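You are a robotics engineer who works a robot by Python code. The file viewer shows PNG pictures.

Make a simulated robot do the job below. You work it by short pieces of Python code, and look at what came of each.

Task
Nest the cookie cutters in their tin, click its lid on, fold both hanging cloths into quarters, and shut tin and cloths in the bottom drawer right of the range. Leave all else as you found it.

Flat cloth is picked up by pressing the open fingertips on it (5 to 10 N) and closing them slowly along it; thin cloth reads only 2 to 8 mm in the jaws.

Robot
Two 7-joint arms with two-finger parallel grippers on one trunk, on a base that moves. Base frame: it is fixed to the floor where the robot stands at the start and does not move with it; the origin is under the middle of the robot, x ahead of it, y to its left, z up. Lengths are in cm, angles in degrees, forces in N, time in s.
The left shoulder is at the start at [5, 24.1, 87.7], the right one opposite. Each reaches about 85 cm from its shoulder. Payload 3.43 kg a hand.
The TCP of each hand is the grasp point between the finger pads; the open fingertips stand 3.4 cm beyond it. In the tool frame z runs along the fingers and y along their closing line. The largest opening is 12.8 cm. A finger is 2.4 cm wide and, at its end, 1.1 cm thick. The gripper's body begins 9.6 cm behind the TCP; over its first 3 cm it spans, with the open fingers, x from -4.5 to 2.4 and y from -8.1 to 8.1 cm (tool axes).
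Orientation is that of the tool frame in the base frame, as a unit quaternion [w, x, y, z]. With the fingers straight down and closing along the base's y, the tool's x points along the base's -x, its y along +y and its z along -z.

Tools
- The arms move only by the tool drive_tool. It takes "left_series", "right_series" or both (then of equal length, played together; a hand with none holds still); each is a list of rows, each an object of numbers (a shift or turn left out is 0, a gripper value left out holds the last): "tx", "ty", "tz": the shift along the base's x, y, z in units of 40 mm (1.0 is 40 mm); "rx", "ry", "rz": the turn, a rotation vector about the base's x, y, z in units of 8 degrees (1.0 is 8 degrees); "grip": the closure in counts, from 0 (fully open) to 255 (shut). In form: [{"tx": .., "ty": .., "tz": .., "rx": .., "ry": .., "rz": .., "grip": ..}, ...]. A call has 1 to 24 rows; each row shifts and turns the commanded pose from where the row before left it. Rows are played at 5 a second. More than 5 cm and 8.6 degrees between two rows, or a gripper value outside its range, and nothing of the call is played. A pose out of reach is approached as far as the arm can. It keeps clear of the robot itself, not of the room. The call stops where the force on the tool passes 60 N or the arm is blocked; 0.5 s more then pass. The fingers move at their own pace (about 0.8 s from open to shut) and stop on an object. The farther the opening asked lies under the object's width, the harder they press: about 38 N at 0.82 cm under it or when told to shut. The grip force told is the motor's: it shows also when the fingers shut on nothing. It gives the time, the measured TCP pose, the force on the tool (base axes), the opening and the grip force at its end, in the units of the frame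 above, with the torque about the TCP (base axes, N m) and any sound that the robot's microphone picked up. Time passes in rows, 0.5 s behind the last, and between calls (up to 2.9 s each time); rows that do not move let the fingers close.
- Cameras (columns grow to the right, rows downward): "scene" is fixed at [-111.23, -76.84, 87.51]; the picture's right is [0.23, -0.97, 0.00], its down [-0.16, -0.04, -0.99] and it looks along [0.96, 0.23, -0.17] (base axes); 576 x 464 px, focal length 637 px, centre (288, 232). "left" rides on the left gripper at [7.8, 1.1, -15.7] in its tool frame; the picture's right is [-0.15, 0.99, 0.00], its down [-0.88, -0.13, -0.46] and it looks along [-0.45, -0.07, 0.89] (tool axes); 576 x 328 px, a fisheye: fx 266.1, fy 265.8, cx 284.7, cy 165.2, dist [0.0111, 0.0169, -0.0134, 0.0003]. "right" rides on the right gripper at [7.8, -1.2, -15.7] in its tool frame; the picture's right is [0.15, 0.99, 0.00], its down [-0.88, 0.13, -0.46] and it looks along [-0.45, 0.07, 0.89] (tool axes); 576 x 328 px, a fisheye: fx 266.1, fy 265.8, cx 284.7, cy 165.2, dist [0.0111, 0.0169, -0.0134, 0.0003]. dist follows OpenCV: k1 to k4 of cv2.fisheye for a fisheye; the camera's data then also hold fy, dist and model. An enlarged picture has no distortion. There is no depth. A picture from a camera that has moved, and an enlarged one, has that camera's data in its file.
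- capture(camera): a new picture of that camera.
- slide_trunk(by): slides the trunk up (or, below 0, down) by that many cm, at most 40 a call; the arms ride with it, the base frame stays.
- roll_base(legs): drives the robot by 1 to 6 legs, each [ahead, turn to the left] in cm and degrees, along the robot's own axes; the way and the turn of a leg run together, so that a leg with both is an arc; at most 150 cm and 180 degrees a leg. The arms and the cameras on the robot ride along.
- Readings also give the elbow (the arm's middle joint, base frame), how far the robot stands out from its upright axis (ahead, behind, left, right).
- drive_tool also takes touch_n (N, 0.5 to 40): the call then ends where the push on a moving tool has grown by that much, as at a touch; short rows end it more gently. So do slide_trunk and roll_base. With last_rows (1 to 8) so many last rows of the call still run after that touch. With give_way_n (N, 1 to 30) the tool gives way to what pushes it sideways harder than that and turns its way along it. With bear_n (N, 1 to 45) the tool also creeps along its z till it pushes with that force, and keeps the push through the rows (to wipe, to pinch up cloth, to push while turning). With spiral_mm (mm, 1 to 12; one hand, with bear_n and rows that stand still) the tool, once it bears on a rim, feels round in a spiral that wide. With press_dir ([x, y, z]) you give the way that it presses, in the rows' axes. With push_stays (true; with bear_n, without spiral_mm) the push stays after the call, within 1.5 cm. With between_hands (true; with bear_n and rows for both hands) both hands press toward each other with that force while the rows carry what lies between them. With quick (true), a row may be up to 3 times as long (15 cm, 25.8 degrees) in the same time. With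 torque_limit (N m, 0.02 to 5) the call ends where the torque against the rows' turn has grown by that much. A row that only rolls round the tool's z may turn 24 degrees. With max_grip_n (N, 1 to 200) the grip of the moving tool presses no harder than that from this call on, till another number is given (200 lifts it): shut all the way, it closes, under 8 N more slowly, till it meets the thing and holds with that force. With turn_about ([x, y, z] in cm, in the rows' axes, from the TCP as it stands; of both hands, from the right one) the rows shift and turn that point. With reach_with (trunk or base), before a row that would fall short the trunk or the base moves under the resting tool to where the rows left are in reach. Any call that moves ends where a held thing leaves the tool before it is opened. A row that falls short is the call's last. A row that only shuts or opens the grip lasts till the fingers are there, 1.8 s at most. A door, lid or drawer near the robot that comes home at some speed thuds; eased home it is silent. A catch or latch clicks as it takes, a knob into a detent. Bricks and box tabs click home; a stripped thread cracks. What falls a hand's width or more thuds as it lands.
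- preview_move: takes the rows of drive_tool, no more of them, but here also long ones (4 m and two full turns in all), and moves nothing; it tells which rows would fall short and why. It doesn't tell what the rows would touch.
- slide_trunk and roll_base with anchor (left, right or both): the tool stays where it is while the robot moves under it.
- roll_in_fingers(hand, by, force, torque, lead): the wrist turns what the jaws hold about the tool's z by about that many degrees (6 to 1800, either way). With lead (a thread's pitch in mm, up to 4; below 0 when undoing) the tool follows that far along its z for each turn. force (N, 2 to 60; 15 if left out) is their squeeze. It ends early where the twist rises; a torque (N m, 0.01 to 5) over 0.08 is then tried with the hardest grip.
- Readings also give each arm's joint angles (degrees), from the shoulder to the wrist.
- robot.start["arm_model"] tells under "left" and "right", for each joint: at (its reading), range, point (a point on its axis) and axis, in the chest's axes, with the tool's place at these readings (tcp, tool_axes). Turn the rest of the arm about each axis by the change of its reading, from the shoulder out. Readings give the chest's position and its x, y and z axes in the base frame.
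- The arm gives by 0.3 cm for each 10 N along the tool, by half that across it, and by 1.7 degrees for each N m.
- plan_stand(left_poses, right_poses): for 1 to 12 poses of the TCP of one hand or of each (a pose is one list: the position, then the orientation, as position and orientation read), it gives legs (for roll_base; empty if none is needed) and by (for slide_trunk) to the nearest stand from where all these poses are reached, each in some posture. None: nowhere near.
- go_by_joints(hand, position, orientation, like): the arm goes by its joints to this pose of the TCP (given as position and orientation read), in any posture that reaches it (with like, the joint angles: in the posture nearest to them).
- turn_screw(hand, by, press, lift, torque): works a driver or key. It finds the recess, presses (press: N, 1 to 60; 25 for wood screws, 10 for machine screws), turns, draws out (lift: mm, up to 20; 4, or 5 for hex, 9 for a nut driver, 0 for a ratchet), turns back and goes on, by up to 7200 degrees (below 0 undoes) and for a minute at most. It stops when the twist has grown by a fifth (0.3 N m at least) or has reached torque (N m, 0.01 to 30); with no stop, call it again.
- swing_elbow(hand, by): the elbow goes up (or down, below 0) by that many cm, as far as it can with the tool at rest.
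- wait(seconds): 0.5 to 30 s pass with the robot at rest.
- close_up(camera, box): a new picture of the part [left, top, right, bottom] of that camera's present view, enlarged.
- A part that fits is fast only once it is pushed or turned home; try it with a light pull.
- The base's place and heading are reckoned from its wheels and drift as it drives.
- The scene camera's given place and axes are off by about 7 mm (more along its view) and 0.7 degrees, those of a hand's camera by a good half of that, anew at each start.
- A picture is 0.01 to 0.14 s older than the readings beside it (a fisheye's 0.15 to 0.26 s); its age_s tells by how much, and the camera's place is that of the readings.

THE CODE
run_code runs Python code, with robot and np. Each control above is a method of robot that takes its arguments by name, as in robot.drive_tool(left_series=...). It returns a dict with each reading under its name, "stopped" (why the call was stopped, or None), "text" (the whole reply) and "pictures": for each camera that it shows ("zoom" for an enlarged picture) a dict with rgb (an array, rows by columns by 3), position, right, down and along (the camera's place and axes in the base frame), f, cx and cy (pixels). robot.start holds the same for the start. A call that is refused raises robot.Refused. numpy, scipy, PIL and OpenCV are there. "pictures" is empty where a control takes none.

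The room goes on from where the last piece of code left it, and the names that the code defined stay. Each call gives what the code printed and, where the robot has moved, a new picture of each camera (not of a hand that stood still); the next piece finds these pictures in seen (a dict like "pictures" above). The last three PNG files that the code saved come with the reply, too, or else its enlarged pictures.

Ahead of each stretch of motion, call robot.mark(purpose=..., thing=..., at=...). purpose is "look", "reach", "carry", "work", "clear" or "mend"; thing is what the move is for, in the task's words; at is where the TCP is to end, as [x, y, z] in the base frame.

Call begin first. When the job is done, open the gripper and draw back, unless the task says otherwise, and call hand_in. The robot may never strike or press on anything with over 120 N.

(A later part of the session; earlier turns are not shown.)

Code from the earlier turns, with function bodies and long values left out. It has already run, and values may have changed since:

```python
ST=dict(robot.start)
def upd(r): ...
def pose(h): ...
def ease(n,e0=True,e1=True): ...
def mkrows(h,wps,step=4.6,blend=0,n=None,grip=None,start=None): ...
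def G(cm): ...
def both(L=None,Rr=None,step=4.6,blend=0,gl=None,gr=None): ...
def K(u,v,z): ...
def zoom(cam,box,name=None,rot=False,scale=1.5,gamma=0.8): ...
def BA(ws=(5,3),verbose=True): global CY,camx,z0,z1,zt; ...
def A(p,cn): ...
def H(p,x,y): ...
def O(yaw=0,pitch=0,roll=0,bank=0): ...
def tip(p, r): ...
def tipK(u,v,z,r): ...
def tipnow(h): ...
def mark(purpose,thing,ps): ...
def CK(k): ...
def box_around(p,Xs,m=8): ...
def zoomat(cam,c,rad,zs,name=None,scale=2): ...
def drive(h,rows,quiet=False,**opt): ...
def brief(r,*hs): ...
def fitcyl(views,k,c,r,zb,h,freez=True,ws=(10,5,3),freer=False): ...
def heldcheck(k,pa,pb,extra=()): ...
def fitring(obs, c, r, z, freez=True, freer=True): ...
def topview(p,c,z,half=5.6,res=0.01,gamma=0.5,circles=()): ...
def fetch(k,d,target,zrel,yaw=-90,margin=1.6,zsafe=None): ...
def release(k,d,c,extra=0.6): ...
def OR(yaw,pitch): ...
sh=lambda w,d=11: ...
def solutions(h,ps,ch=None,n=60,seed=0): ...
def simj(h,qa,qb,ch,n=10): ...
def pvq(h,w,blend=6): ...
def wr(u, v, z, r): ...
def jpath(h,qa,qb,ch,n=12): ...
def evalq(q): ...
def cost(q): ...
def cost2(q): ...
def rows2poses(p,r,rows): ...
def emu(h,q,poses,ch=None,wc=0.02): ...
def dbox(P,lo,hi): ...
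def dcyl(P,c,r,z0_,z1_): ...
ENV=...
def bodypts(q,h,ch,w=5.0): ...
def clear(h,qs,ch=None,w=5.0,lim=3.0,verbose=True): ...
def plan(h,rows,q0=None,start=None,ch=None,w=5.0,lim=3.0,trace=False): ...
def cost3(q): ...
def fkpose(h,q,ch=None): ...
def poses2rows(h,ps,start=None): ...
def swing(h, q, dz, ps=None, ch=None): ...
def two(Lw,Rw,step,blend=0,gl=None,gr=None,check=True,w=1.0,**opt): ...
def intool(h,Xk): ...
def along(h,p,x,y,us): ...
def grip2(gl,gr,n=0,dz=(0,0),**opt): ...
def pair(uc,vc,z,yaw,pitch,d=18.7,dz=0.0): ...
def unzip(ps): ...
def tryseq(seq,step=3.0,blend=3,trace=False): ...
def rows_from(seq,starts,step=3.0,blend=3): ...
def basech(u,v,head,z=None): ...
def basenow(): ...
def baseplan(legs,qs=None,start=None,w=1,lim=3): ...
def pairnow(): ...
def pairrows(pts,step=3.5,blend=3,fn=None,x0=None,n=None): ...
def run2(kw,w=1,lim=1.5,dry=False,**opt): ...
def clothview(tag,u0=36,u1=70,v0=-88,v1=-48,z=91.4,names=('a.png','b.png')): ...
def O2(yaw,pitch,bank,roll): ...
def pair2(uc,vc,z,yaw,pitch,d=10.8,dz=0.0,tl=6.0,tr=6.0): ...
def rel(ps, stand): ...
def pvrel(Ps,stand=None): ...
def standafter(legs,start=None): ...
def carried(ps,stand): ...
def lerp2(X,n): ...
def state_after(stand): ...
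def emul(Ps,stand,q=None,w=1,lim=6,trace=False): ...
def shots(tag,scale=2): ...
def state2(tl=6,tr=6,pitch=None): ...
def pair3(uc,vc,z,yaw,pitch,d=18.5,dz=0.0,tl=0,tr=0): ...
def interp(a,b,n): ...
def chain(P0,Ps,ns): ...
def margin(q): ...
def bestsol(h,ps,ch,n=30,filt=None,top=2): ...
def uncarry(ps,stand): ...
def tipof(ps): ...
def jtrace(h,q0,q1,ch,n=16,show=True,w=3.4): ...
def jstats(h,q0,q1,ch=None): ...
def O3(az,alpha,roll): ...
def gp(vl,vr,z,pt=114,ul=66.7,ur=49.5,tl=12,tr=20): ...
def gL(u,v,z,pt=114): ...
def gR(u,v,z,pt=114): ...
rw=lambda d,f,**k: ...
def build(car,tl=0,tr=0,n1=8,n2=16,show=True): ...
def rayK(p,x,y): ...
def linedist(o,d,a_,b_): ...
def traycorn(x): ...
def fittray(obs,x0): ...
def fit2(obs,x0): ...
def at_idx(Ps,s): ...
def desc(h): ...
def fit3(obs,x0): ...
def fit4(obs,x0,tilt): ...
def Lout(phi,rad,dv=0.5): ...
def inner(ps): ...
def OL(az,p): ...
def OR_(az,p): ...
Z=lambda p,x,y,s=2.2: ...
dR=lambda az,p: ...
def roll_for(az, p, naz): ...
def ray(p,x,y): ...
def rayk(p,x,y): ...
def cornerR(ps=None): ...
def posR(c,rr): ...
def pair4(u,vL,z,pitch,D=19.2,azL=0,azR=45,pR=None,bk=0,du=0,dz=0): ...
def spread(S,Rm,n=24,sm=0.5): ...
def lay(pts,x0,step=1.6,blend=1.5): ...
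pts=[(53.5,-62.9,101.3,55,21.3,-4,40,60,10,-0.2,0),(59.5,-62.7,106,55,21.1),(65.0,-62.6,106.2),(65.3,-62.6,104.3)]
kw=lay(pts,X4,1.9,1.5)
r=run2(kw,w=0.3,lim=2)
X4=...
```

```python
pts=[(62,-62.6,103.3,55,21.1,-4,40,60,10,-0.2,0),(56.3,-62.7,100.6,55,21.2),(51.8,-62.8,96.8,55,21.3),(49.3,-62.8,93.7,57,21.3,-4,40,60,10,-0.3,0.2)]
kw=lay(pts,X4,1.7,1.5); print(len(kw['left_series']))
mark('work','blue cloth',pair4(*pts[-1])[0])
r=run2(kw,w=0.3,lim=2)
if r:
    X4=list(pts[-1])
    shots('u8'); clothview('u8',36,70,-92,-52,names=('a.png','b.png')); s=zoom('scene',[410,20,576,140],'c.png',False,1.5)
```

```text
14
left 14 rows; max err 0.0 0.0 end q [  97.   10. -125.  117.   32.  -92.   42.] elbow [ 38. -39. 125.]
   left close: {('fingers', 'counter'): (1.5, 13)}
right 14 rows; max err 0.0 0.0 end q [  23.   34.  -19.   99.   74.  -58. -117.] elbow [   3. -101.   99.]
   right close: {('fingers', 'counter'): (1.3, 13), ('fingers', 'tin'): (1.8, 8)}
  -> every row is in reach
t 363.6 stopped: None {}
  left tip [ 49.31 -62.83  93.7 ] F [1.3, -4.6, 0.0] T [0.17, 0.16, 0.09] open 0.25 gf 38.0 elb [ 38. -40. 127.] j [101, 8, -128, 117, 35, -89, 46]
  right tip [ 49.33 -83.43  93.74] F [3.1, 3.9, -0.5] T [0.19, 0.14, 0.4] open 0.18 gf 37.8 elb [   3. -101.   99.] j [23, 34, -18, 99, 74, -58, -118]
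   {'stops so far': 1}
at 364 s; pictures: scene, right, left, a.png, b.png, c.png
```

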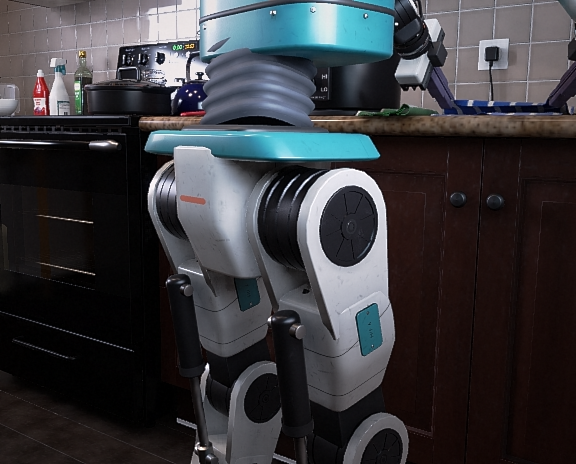

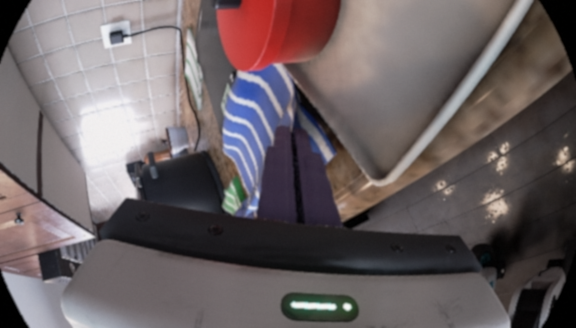

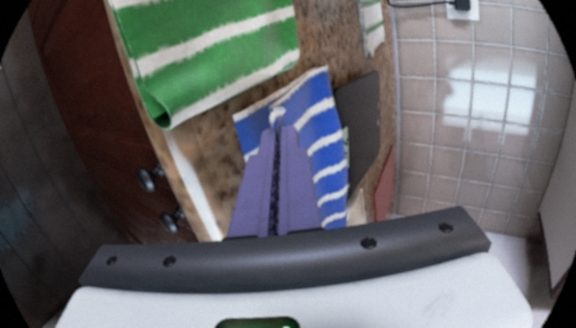

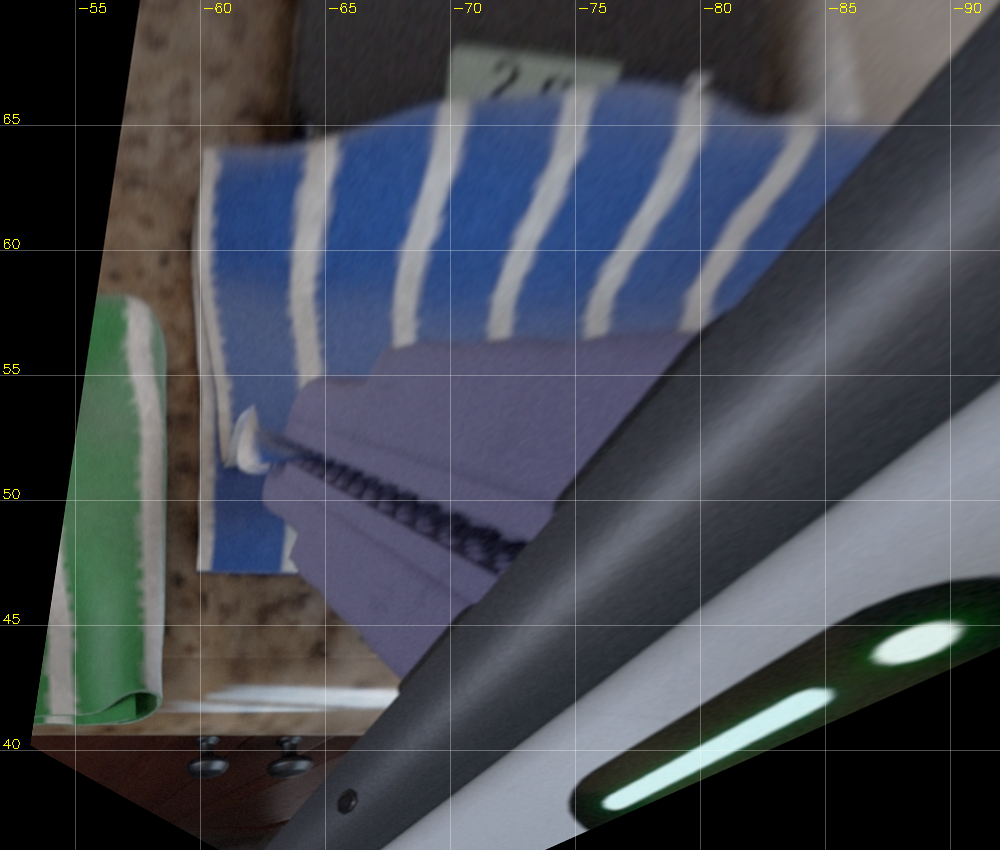

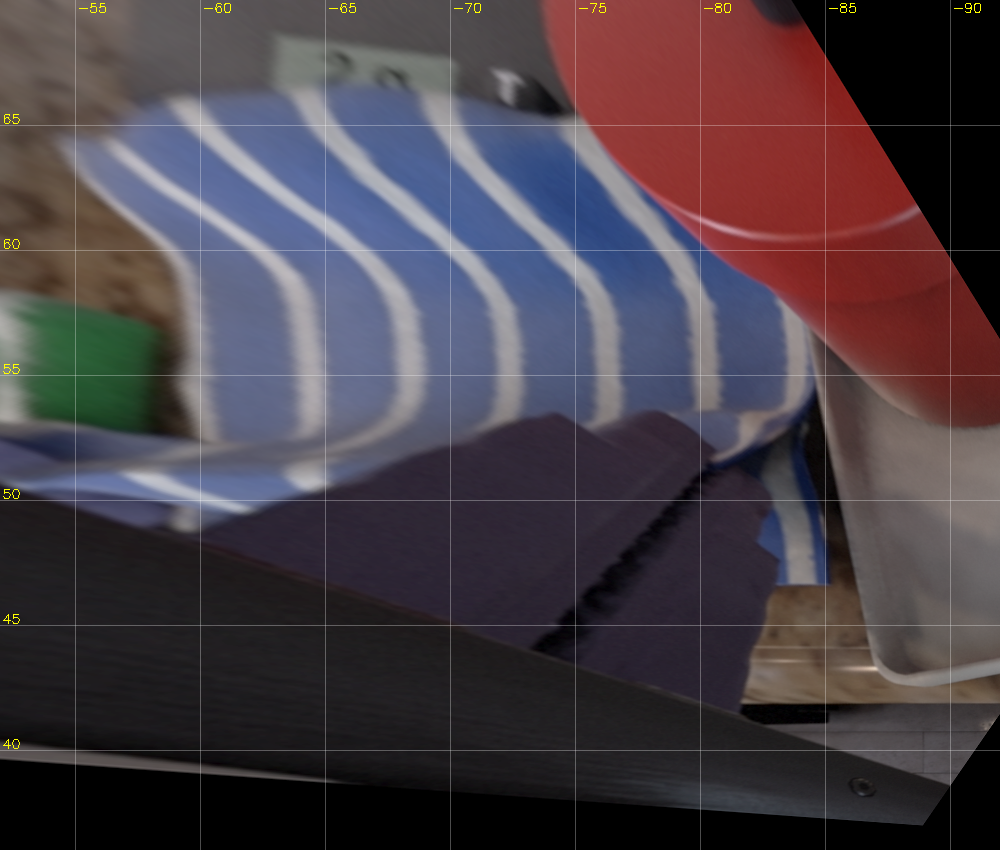

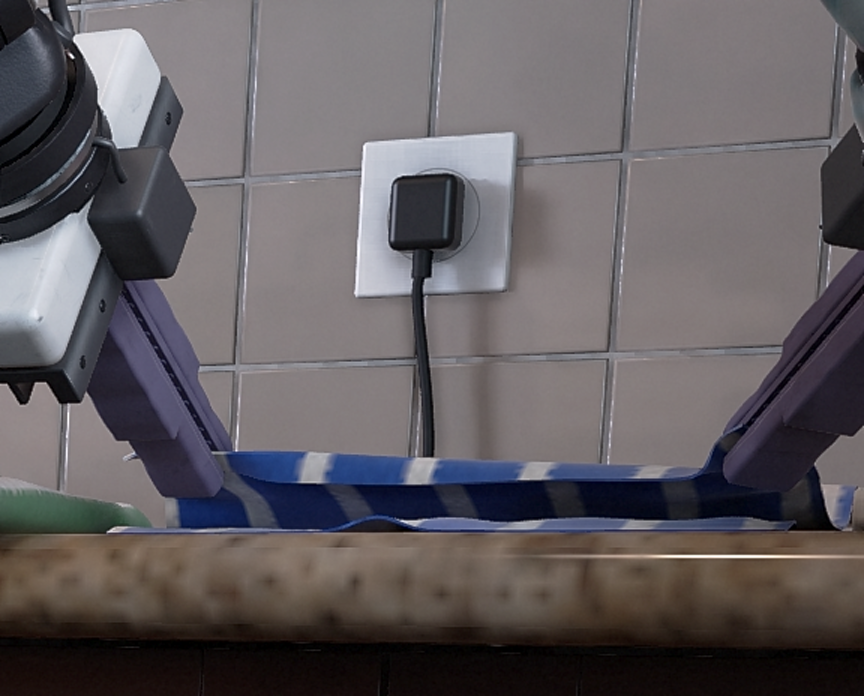

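```python
mark('work','blue cloth',pair4(45.4,-62.6,92.5,57)[0])
dn=[dict(tz=-0.13),dict(tz=-0.1)]
r=upd(robot.drive_tool(left_series=dn,right_series=dn))
dv=K(-3.9,0.25,0); e=np.diff(ease(6))
rows=[{}]*3+[rw(dv,0.25*x) for x in e]
r=upd(robot.drive_tool(left_series=rows,right_series=rows,bear_n=5,press_dir=[0,0,-1])); brief(r)
shots('u9'); clothview('u9',36,70,-92,-52,names=('a.png','b.png')); s=zoom('scene',[410,20,576,140],'c.png',False,1.5)
```

```text
t 366.7 stopped: None {}
  left tip [ 45.42 -62.57  92.42] F [2.3, -4.7, 4.5] T [0.15, 0.33, -0.03] open 0.25 gf 38.3 elb [ 38. -42. 125.] j [97, 4, -128, 120, 34, -96, 51]
  right tip [ 45.55 -83.18  92.48] F [3.6, 2.7, 4.1] T [0.26, -0.17, 0.37] open 0.18 gf 37.8 elb [  -1. -101.   99.] j [14, 37, -16, 106, 74, -55, -117]
   {'stops so far': 1}
at 367 s; pictures: scene, right, left, a.png, b.png, c.png
```

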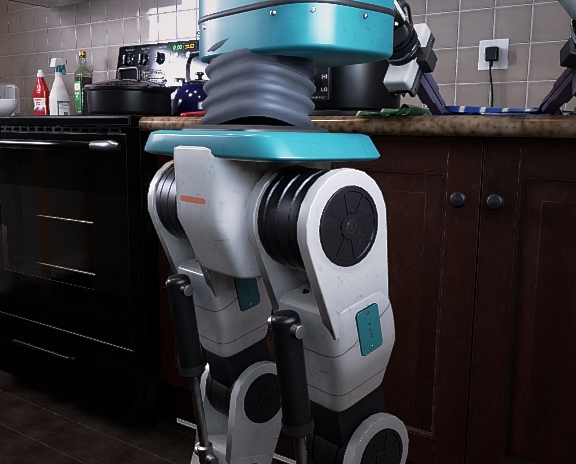

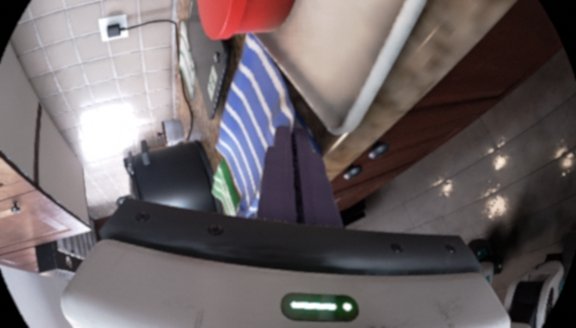

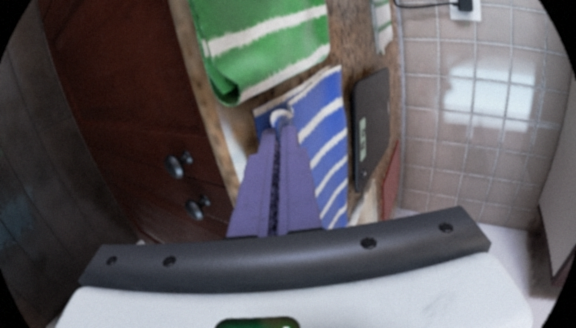

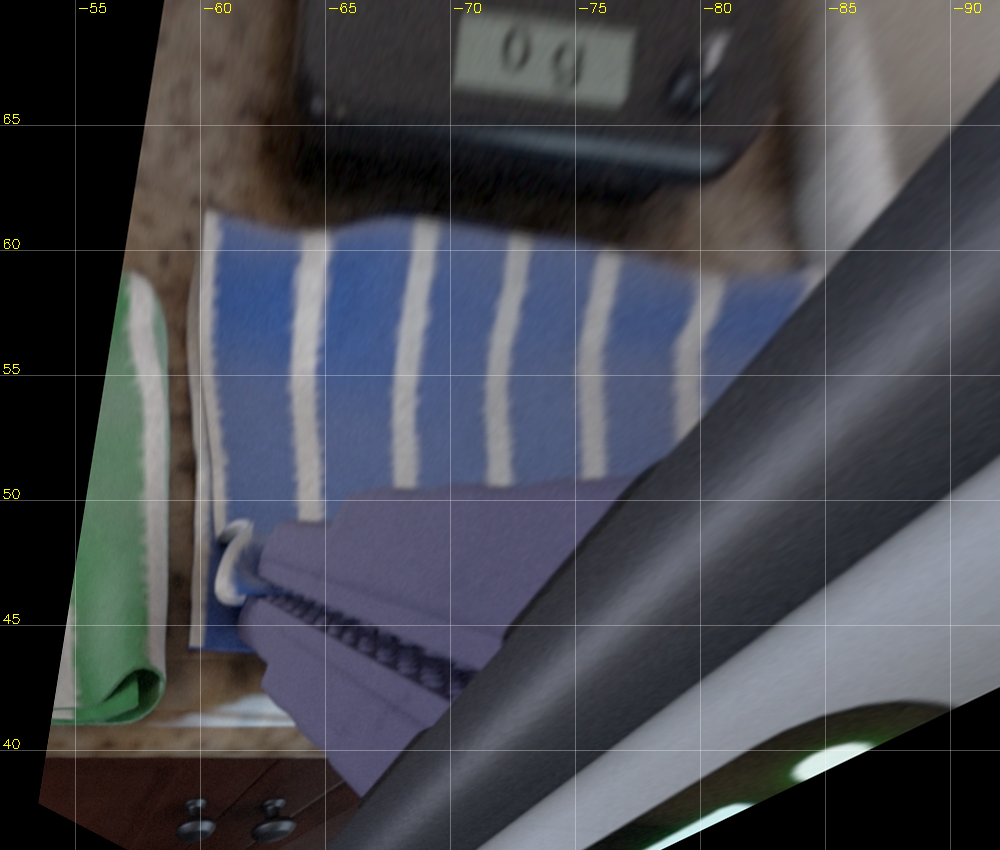

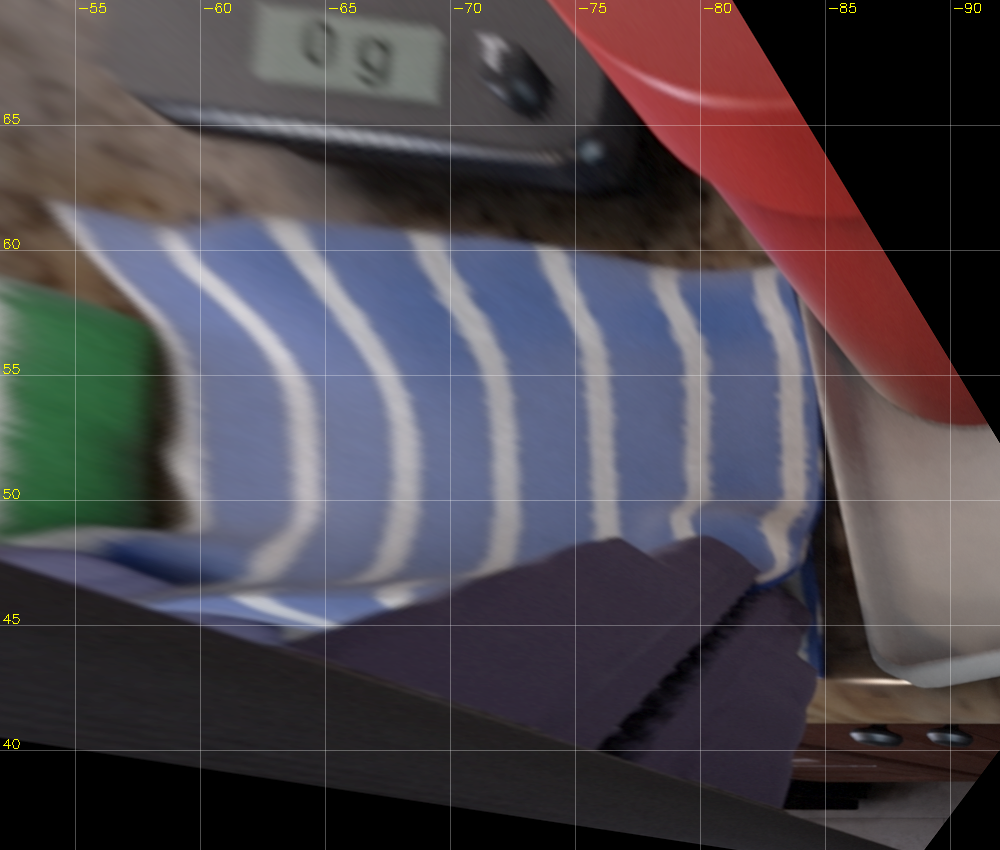

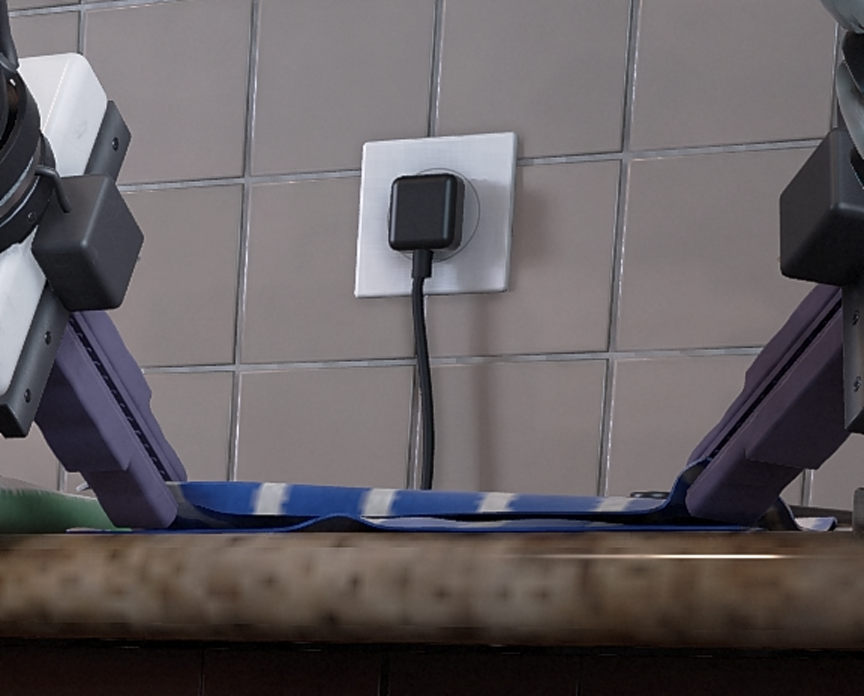

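```python
L0,R0=pose('left'),pose('right')
def shf(ps,d,rr=None):
    t=tipof(ps)+np.array(d); return tipK(*t,ps[1] if rr is None else rr)
L1=shf(L0,(0,0,0.8)); R1=shf(R0,(0,0,0.8))
Lw=[shf(L0,(-3.0,0,1.7)),shf(L0,(-4.5,-0.5,6),O(-10,45,90))]; Rw=[shf(R0,(-2.8,-1.2,1.9)),shf(R0,(-4.2,0,6),O(30,48,-85))]
n=6
kw=dict(left_series=[dict(tz=0.12,grip=G(1.7)),dict(tz=0.1),{}]+mkrows('left',Lw,2,1.2,n=n,start=L1),right_series=[dict(tz=0.12,grip=G(1.7)),dict(tz=0.1),{}]+mkrows('right',Rw,2,1.2,n=n,start=R1))
mark('clear','blue cloth',Lw[-1])
r=run2(kw,w=1.7,lim=1)
shots('v0'); clothview('v0',36,70,-92,-52,names=('a.png','b.png')); s=zoom('scene',[410,50,576,140],'c.png',False,1.5)
```

```text
left 9 rows; max err 0.0 0.0 end q [ 106.   13. -113.  130.   52.  -90.   37.] elbow [ 37. -37. 130.]
   left close: {('fingers', 'counter'): (0.1, 0)}
right 9 rows; max err 0.0 0.0 end q [ 23.  44. -19. 125.  59. -73. -86.] elbow [   0. -105.  102.]
   right close: {('fingers', 'counter'): (0.0, 0)}
  -> every row is in reach
t 369.0 stopped: None {}
  left tip [ 40.92 -62.95  98.35] F [2.8, -0.4, 0.3] T [0.19, 0.39, -0.06] open 1.73 gf 0.1 elb [ 37. -37. 130.] j [107, 13, -114, 130, 52, -90, 37]
  right tip [ 41.33 -83.46  98.2 ] F [1.8, -0.3, 0.4] T [0.06, 0.29, 0.15] open 1.69 gf 0.1 elb [   0. -104.  102.] j [22, 43, -19, 126, 58, -74, -85]
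   {'stops so far': 1}
at 369 s; pictures: scene, right, left, a.png, b.png, c.png
```

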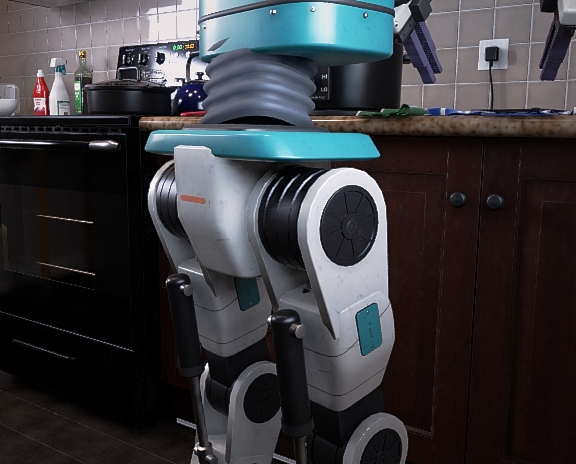

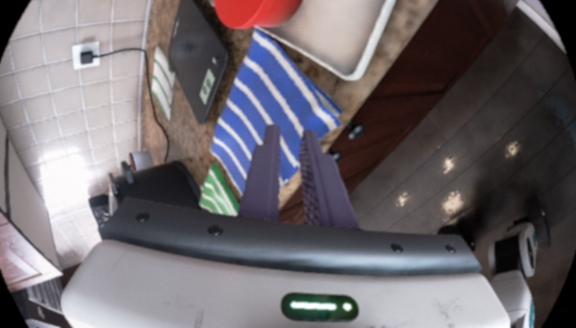

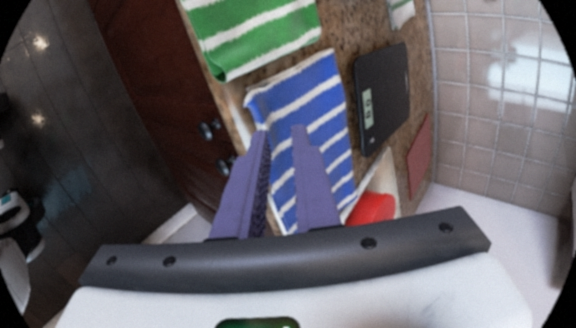

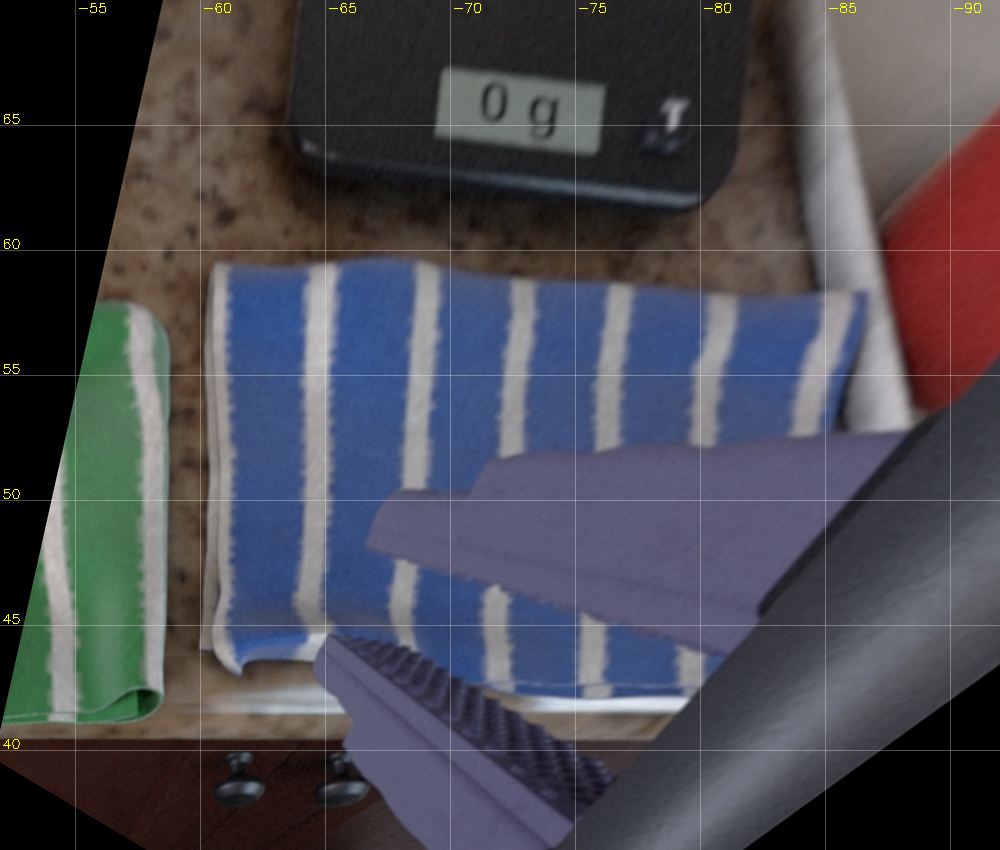

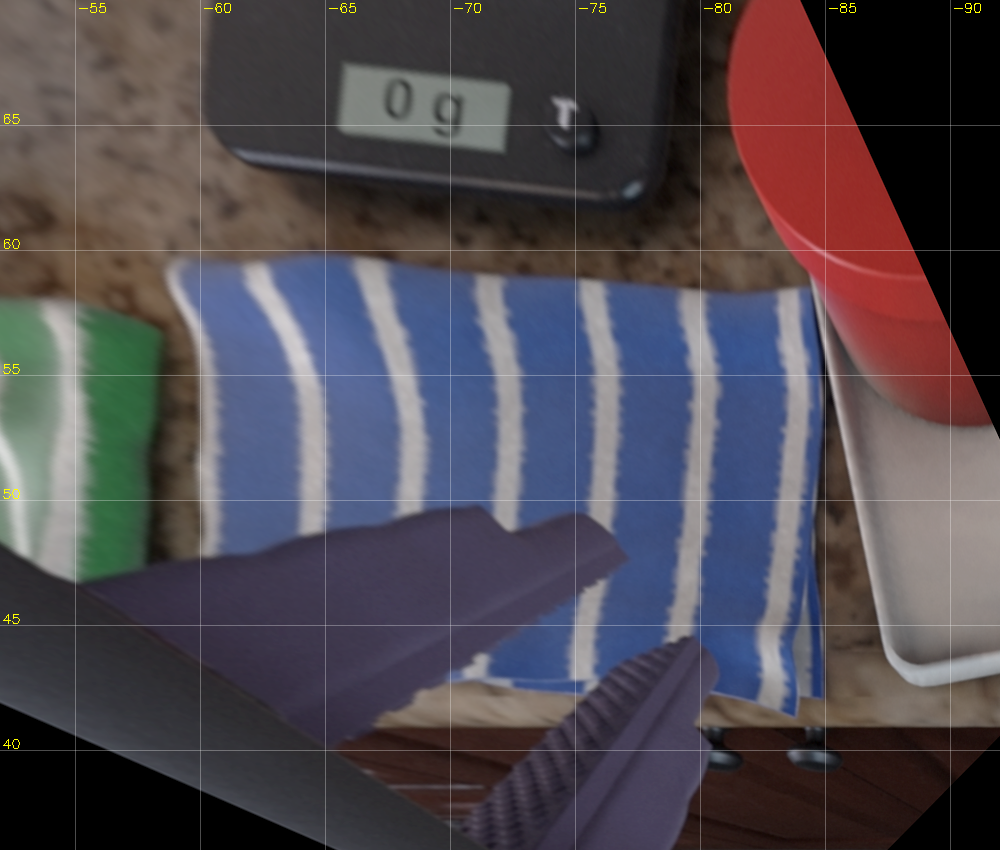

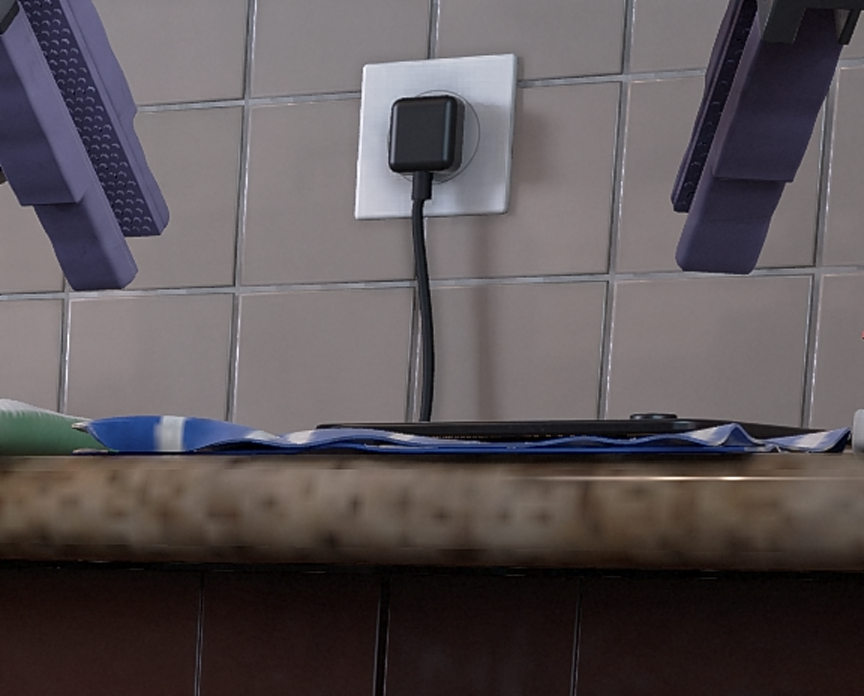

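```python
ENV['tray']=lambda P:dbox(P,(42,-122,91),(76,-85,92.9))
ODO=np.zeros(3)
YW=-90.0
P0=(pose('left'),pose('right'))
SEQ=[pair2(50.9,-72.4,96.5,YW,0,10.8,0,6,6),pair2(50.9,-72.4,92.2,YW,0,10.8,0,6,6),pair2(50.9,-72.4,104.5,YW,0,10.8,0,6,6),pair2(48.8,-61,104,YW,-10,10.8,0,6,6),pair2(48.8,-66,98.6,YW,-35,10.8,0,6,6),pair2(48.8,-73.3,93,YW,-27,10.8,0,6,6)]
for legs in([[8,-10]],[[8,-15]],[[6,-20]],[[4,-15]],[[0,-15]]):
    st=standafter(legs); print(legs,np.round(st,1)); baseplan(legs,w=1.7,lim=2)
    C0=tuple(carried(p,st) for p in P0)
    mid=pair2(49,-73,103,(YW+st[2]+14.6)/2,15,18,0,3,3)
    Ps=chain(C0,[mid]+SEQ,[8,8,2,3,3,4,3]); emul(Ps,st,w=3,lim=4)
    s2=chain(C0,[mid]+SEQ,[4,4,1,1,2,2,2])
    print('  ->>',robot.preview_move(left_series=poses2rows('left',[rel(p[0],st) for p in s2]),right_series=poses2rows('right',[rel(p[1],st) for p in s2]))['text'][:300])
```

```text
[[8, -10]] [  4.1 -59.7 -24.6]
base -> 4.1 -59.7 -24.6 close: {}
   left max err 0.0 0.0 end q [  91.  -12. -115.   31.  106. -105. -114.] elbow [ 43. -60. 122.]
      {}
   right max err 1.8 4.4 end q [ 65.  24. -69. 100.  83. -80.  46.] elbow [  18. -105.  111.]
      {}
  ->> every row is in reach
[[8, -15]] [  3.9 -60.  -29.6]
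base -> 3.9 -60.0 -29.6 close: {}
   left max err 0.0 0.0 end q [  94.    0. -115.   47.  108. -103. -106.] elbow [ 46. -58. 124.]
      {}
   right max err 1.9 4.6 end q [ 65.  16. -69.  94.  83. -81.  43.] elbow [  17. -103.  110.]
      {}
  ->> every row is in reach
[[6, -20]] [  2.  -59.5 -34.6]
base -> 2.0 -59.5 -34.6 close: {}
   left max err 0.0 0.0 end q [  95.    7. -116.   49.  108. -102. -106.] elbow [ 46. -58. 124.]
      {}
   right max err 2.0 4.8 end q [ 65.   6. -67.  82.  81. -84.  35.] elbow [  15. -100.  110.]
      {}
  ->> every row is in reach
[[4, -15]] [  0.2 -58.5 -29.6]
base -> 0.2 -58.5 -29.6 close: {}
   left max err 0.0 0.0 end q [  87.  -14. -117.   10.  104. -108. -127.] elbow [ 38. -63. 120.]
      {}
   right max err 1.9 4.6 end q [ 64.  11. -64.  83.  80. -85.  35.] elbow [ 15. -99. 110.]
      {}
  ->> every row is in reach
[[0, -15]] [ -3.4 -57.  -29.6]
base -> -3.4 -57.0 -29.6 close: {}
   left max err 7.7 18.3 end q [  82.  -22. -117.    3.   98. -111. -144.] elbow [ 30. -64. 118.]
      {('fingers', 'cabinet'): (2.8, 30)}
   right max err 1.6 3.8 end q [ 63.   5. -56.  70.  75. -90.  27.] elbow [ 13. -95. 109.]
      {}
  ->> left hand would fall short: row 14, 15, 16 (row 14: joint 6 at its end (1 is at the shoulder); short by 0.4 cm and 1.0 degrees; no clear posture reaches the last pose from here; it does with the base 10.0 cm ahead and 0.0 to the left; it does with the tool turned by [-3.0, -27.0, -14.0] degrees abou
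at 369 s; pictures: scene
```

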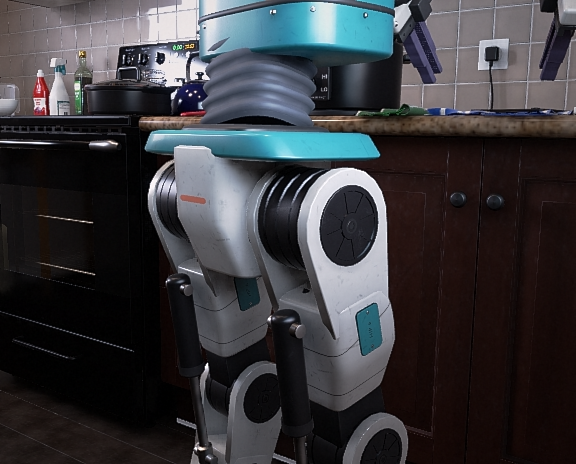

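```python
tgt=pair2(50.9,-72.4,96.5,YW,0,10.8,0,6,6)
mark('reach','blue cloth',tgt[1])
r=upd(robot.roll_base(legs=[[8.5,-15]])); brief(r); print(basenow())
Lw=[pair2(49.5,-76,103,-55,15,18,0,3,3)[0],tgt[0]]; Rw=[pair2(49.5,-76,103,-55,15,18,0,3,3)[1],tgt[1]]
kw=both(Lw,Rw,4.2,7,G(6.6),G(6.6)); print(len(kw['left_series']))
# gap between the hands on the way
pl_=rows2poses(*pose('left'),kw['left_series']); pr_=rows2poses(*pose('right'),kw['right_series'])
print([round(float(np.linalg.norm(tipof(a)-tipof(b))),1) for a,b in zip(pl_,pr_)])
run2(kw,w=6.6,lim=3,dry=True)
```

```text
t 370.6 stopped: None {}
  left tip [ 45.69 -77.17  98.33] F [2.2, -3.0, 0.8] T [0.63, 0.3, 0.15] open 1.73 gf 0.1 elb [ 49. -52. 130.] j [107, 13, -114, 130, 52, -90, 38]
  right tip [ 40.88 -97.15  98.17] F [0.9, 0.9, 0.2] T [-0.11, 0.08, -0.19] open 1.69 gf 0.1 elb [  -4. -107.  102.] j [22, 43, -19, 126, 58, -74, -86]
   {'stops so far': 1}
(np.float64(4.288868418741714), np.float64(-60.125446424011855), np.float64(-29.389746972211192))
17
[20.3, 20.0, 19.6, 19.4, 19.3, 19.3, 19.4, 19.2, 18.8, 18.1, 17.0, 15.6, 14.2, 12.9, 11.8, 11.1, 10.8]
left 17 rows; max err 0.0 0.0 end q [ 101.   28. -107.   80.  108.  -82. -103.] elbow [ 51. -44. 128.]
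   left close: {}
right 17 rows; max err 1.6 3.8 end q [  75.   -3.  -72.   86.   68. -103.   54.] elbow [ 25. -95. 115.]
   right close: {}
  -> every row is in reach
at 371 s; pictures: scene, right, left
```

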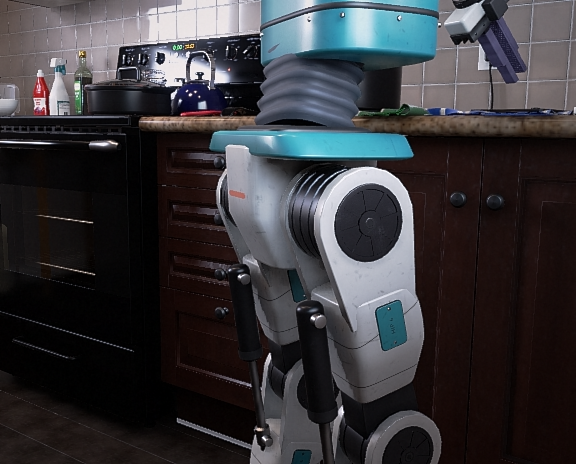

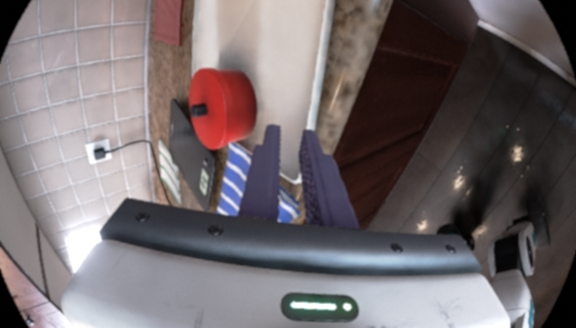

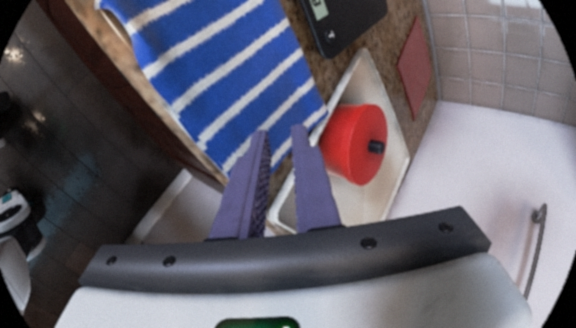

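```python
o=emu('right',ST['right_joint angles'],pr_,None,0.003)
for x in o: print(x[0].round(0),round(x[1],1),round(x[2],1))
print(robot.start['arm_model']['right']['range'])
```

```text
[ 24.  42. -21. 127.  54. -77. -80.] 0.0 0.0
[ 28.  38. -24. 129.  49. -84. -70.] 0.0 0.0
[ 33.  33. -29. 130.  44. -92. -60.] 0.0 0.0
[  38.   28.  -34.  130.   40. -101.  -50.] 0.0 0.0
[  42.   23.  -38.  128.   37. -109.  -41.] 0.0 0.0
[  47.   18.  -42.  126.   36. -114.  -32.] 0.3 0.8
[  55.   16.  -48.  122.   41. -114.  -19.] 1.6 3.8
[  63.   15.  -56.  118.   49. -114.   -5.] 1.5 3.7
[  72.   13.  -62.  112.   57. -114.    7.] 0.9 2.3
[  77.   10.  -67.  107.   64. -114.   16.] 0.4 0.9
[  79.    7.  -69.  103.   67. -114.   23.] 0.0 0.0
[  79.    4.  -69.   99.   68. -113.   29.] 0.0 0.0
[  78.    2.  -70.   95.   68. -111.   36.] 0.0 0.0
[  77.    0.  -71.   92.   68. -109.   42.] 0.0 0.0
[  76.   -2.  -71.   89.   68. -107.   48.] 0.0 0.0
[  75.   -3.  -72.   87.   68. -105.   52.] 0.0 0.0
[  75.   -3.  -72.   86.   68. -103.   54.] 0.0 0.0
[[-66.0, 170.0], [-23.0, 147.0], [-147.0, 147.0], [2.0, 144.0], [-164.0, 164.0], [-115.0, 115.0], [-172.0, 172.0]]
at 371 s; pictures: none, as the robot has not moved
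```

```python
M=pair2(50,-77,101.5,-58,22,18,0,3,24)
Lw=[pair2(49.5,-76,103,-55,15,18,0,3,3)[0],tgt[0]]; Rw=[M[1],tgt[1]]
kw=both(Lw,Rw,4.2,7,G(6.6),G(6.6))
pl_=rows2poses(*pose('left'),kw['left_series']); pr_=rows2poses(*pose('right'),kw['right_series'])
o=emu('right',ST['right_joint angles'],pr_,None,0.003); print([(int(x[0][5]),int(x[0][6])) for x in o])
print([round(float(np.linalg.norm(tipof(a)-tipof(b))),1) for a,b in zip(pl_,pr_)])
if max(x[1] for x in o)<0.3:
    r=run2(kw,w=6.6,lim=3)
    if r: shots('v1'); clothview('v1',36,70,-92,-52)
```

```text
[(-75, -80), (-80, -70), (-86, -60), (-92, -50), (-99, -41), (-105, -33), (-110, -25), (-114, -15), (-114, -4), (-114, 7), (-114, 18), (-114, 28), (-114, 34), (-114, 40), (-113, 44), (-112, 47), (-111, 49)]
[20.2, 19.7, 19.3, 18.9, 18.7, 18.6, 18.5, 18.3, 17.8, 17.1, 16.0, 14.7, 13.5, 12.4, 11.5, 11.0, 10.8]
at 371 s; pictures: none, as the robot has not moved
```

```python
M=pair2(49.5,-76,103,-55,15,18,0,3,3)
kw=both([M[0],tgt[0]],[M[1],tgt[1]],4.0,7,G(6.6),G(6.6))
r=run2(kw,w=6.6,lim=3)
if r: shots('v1'); clothview('v1',36,70,-92,-52)
```

```text
left 18 rows; max err 0.0 0.0 end q [ 101.   29. -106.   80.  108.  -83. -103.] elbow [ 51. -44. 127.]
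   left close: {}
right 18 rows; max err 1.6 3.9 end q [  76.   -3.  -73.   86.   69. -103.   54.] elbow [ 25. -95. 115.]
   right close: {}
  -> every row is in reach
t 374.7 stopped: None {}
  left tip [ 56.31 -72.46  96.57] F [0.7, -1.1, 0.7] T [0.22, 0.1, -0.12] open 6.59 gf 0.0 elb [ 51. -44. 128.] j [103, 28, -108, 79, 110, -82, -103]
  right tip [ 45.45 -72.38  96.51] F [1.1, 0.5, -0.7] T [-0.27, 0.14, -0.05] open 6.55 gf 0.1 elb [ 25. -96. 119.] j [82, -2, -80, 86, 77, -96, 57]
   {'stops so far': 1}
at 375 s; pictures: scene, right, left, a.png, b.png
```

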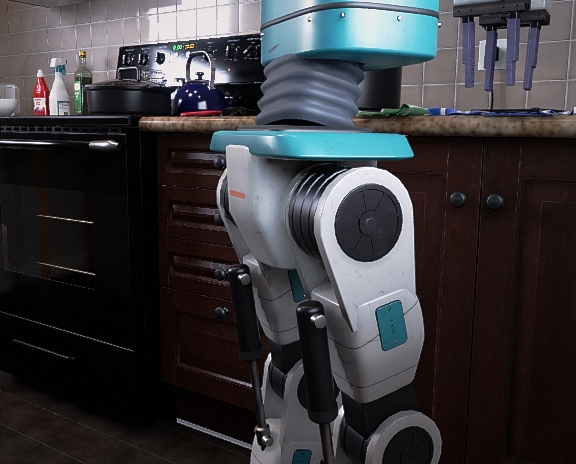

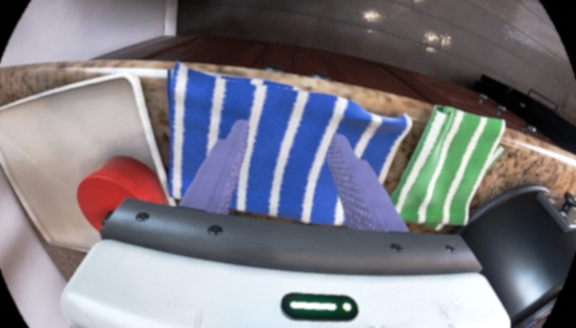

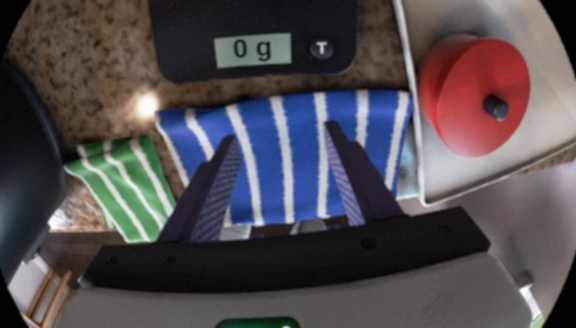

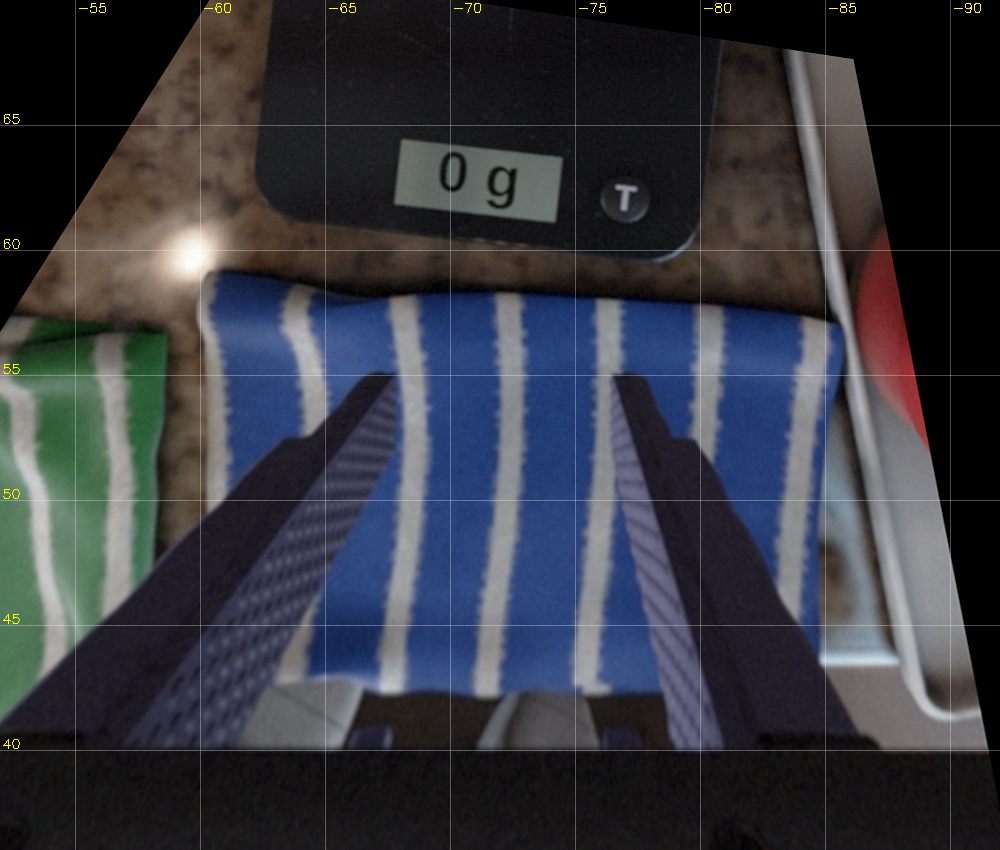

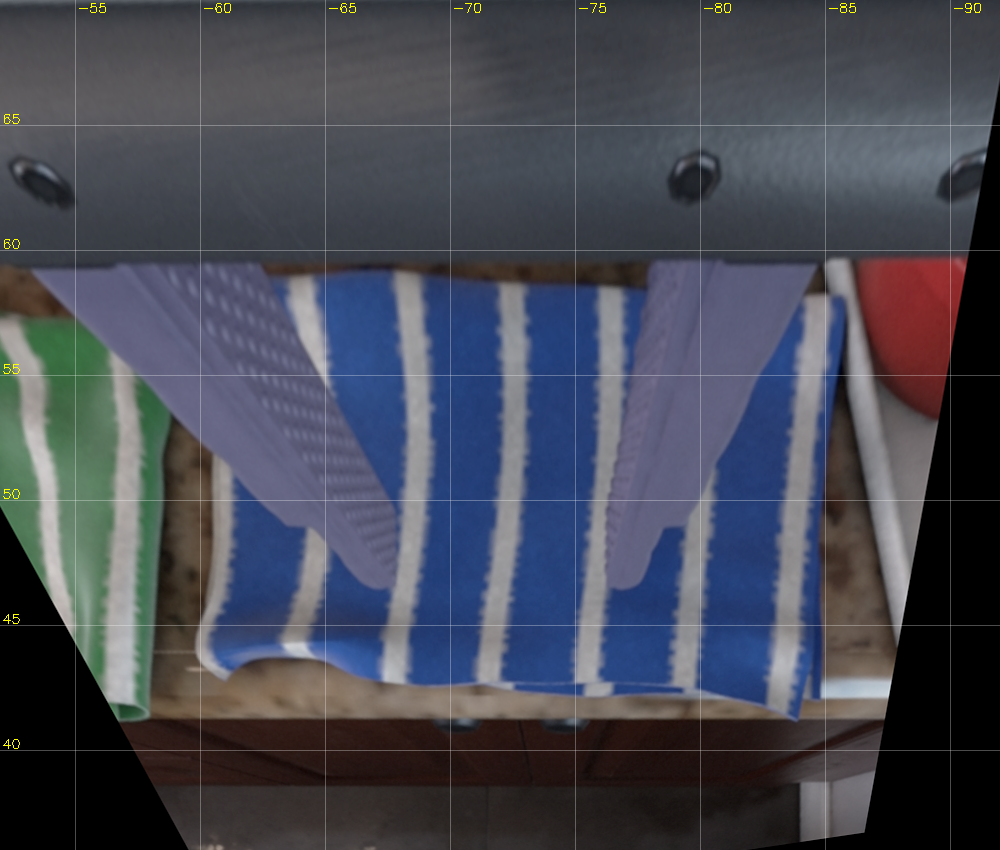

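```python
x0=state2(); print(np.round(x0,2))
PP=[50.6,-72.5,92.2,-93.0,0,10.8,0,6,6]
tgt=pair2(*PP); mark('work','blue cloth',tgt[1])
kw=pairrows([PP],step=1.6,blend=0,fn=pair2,x0=x0)
r=upd(robot.drive_tool(**kw)); brief(r)
gs=[int(round(g)) for g in np.linspace(G(6.6),255,15)[1:]]
rows=[dict() for _ in range(6)]+[dict(grip=g) for g in gs]+[dict() for _ in range(4)]
r=upd(robot.drive_tool(left_series=rows,right_series=rows,bear_n=7,max_grip_n=200)); brief(r)
shots('v2'); clothview('v2',36,70,-92,-52); s=zoom('scene',[430,60,576,140],'c.png',False,1.5)
```

```text
[ 50.88 -72.42  96.54 -90.44   0.17  10.86   0.06   6.     6.  ]
t 375.8 stopped: None {}
  left tip [ 56.02 -72.7   92.18] F [0.5, -2.5, 0.6] T [0.36, 0.23, 0.05] open 6.59 gf 0.0 elb [ 51. -45. 126.] j [99, 27, -110, 79, 107, -77, -106]
  right tip [ 45.25 -72.23  92.16] F [1.4, 0.0, 0.9] T [0.02, 0.17, -0.05] open 6.55 gf 0.0 elb [ 25. -96. 116.] j [78, -1, -83, 86, 73, -93, 59]
   {'stops so far': 1}
t 388.4 stopped: None {}
  left tip [ 55.88 -72.81  91.51] F [-1.5, -3.2, 6.9] T [0.49, -0.25, -0.07] open 0.58 gf 4.9 elb [ 51. -45. 126.] j [98, 27, -110, 79, 106, -76, -106]
  right tip [ 45.36 -72.25  91.71] F [0.6, -1.5, 6.6] T [0.06, 0.18, 0.06] open 0.72 gf 11.4 elb [ 24. -96. 116.] j [77, -1, -84, 86, 72, -92, 59]
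   {'left_mean force': [-0.21, -2.82, 6.5], 'right_mean force': [0.94, -0.15, 6.88], 'stops so far': 1}
at 388 s; pictures: scene, right, left, a.png, b.png, c.png
```

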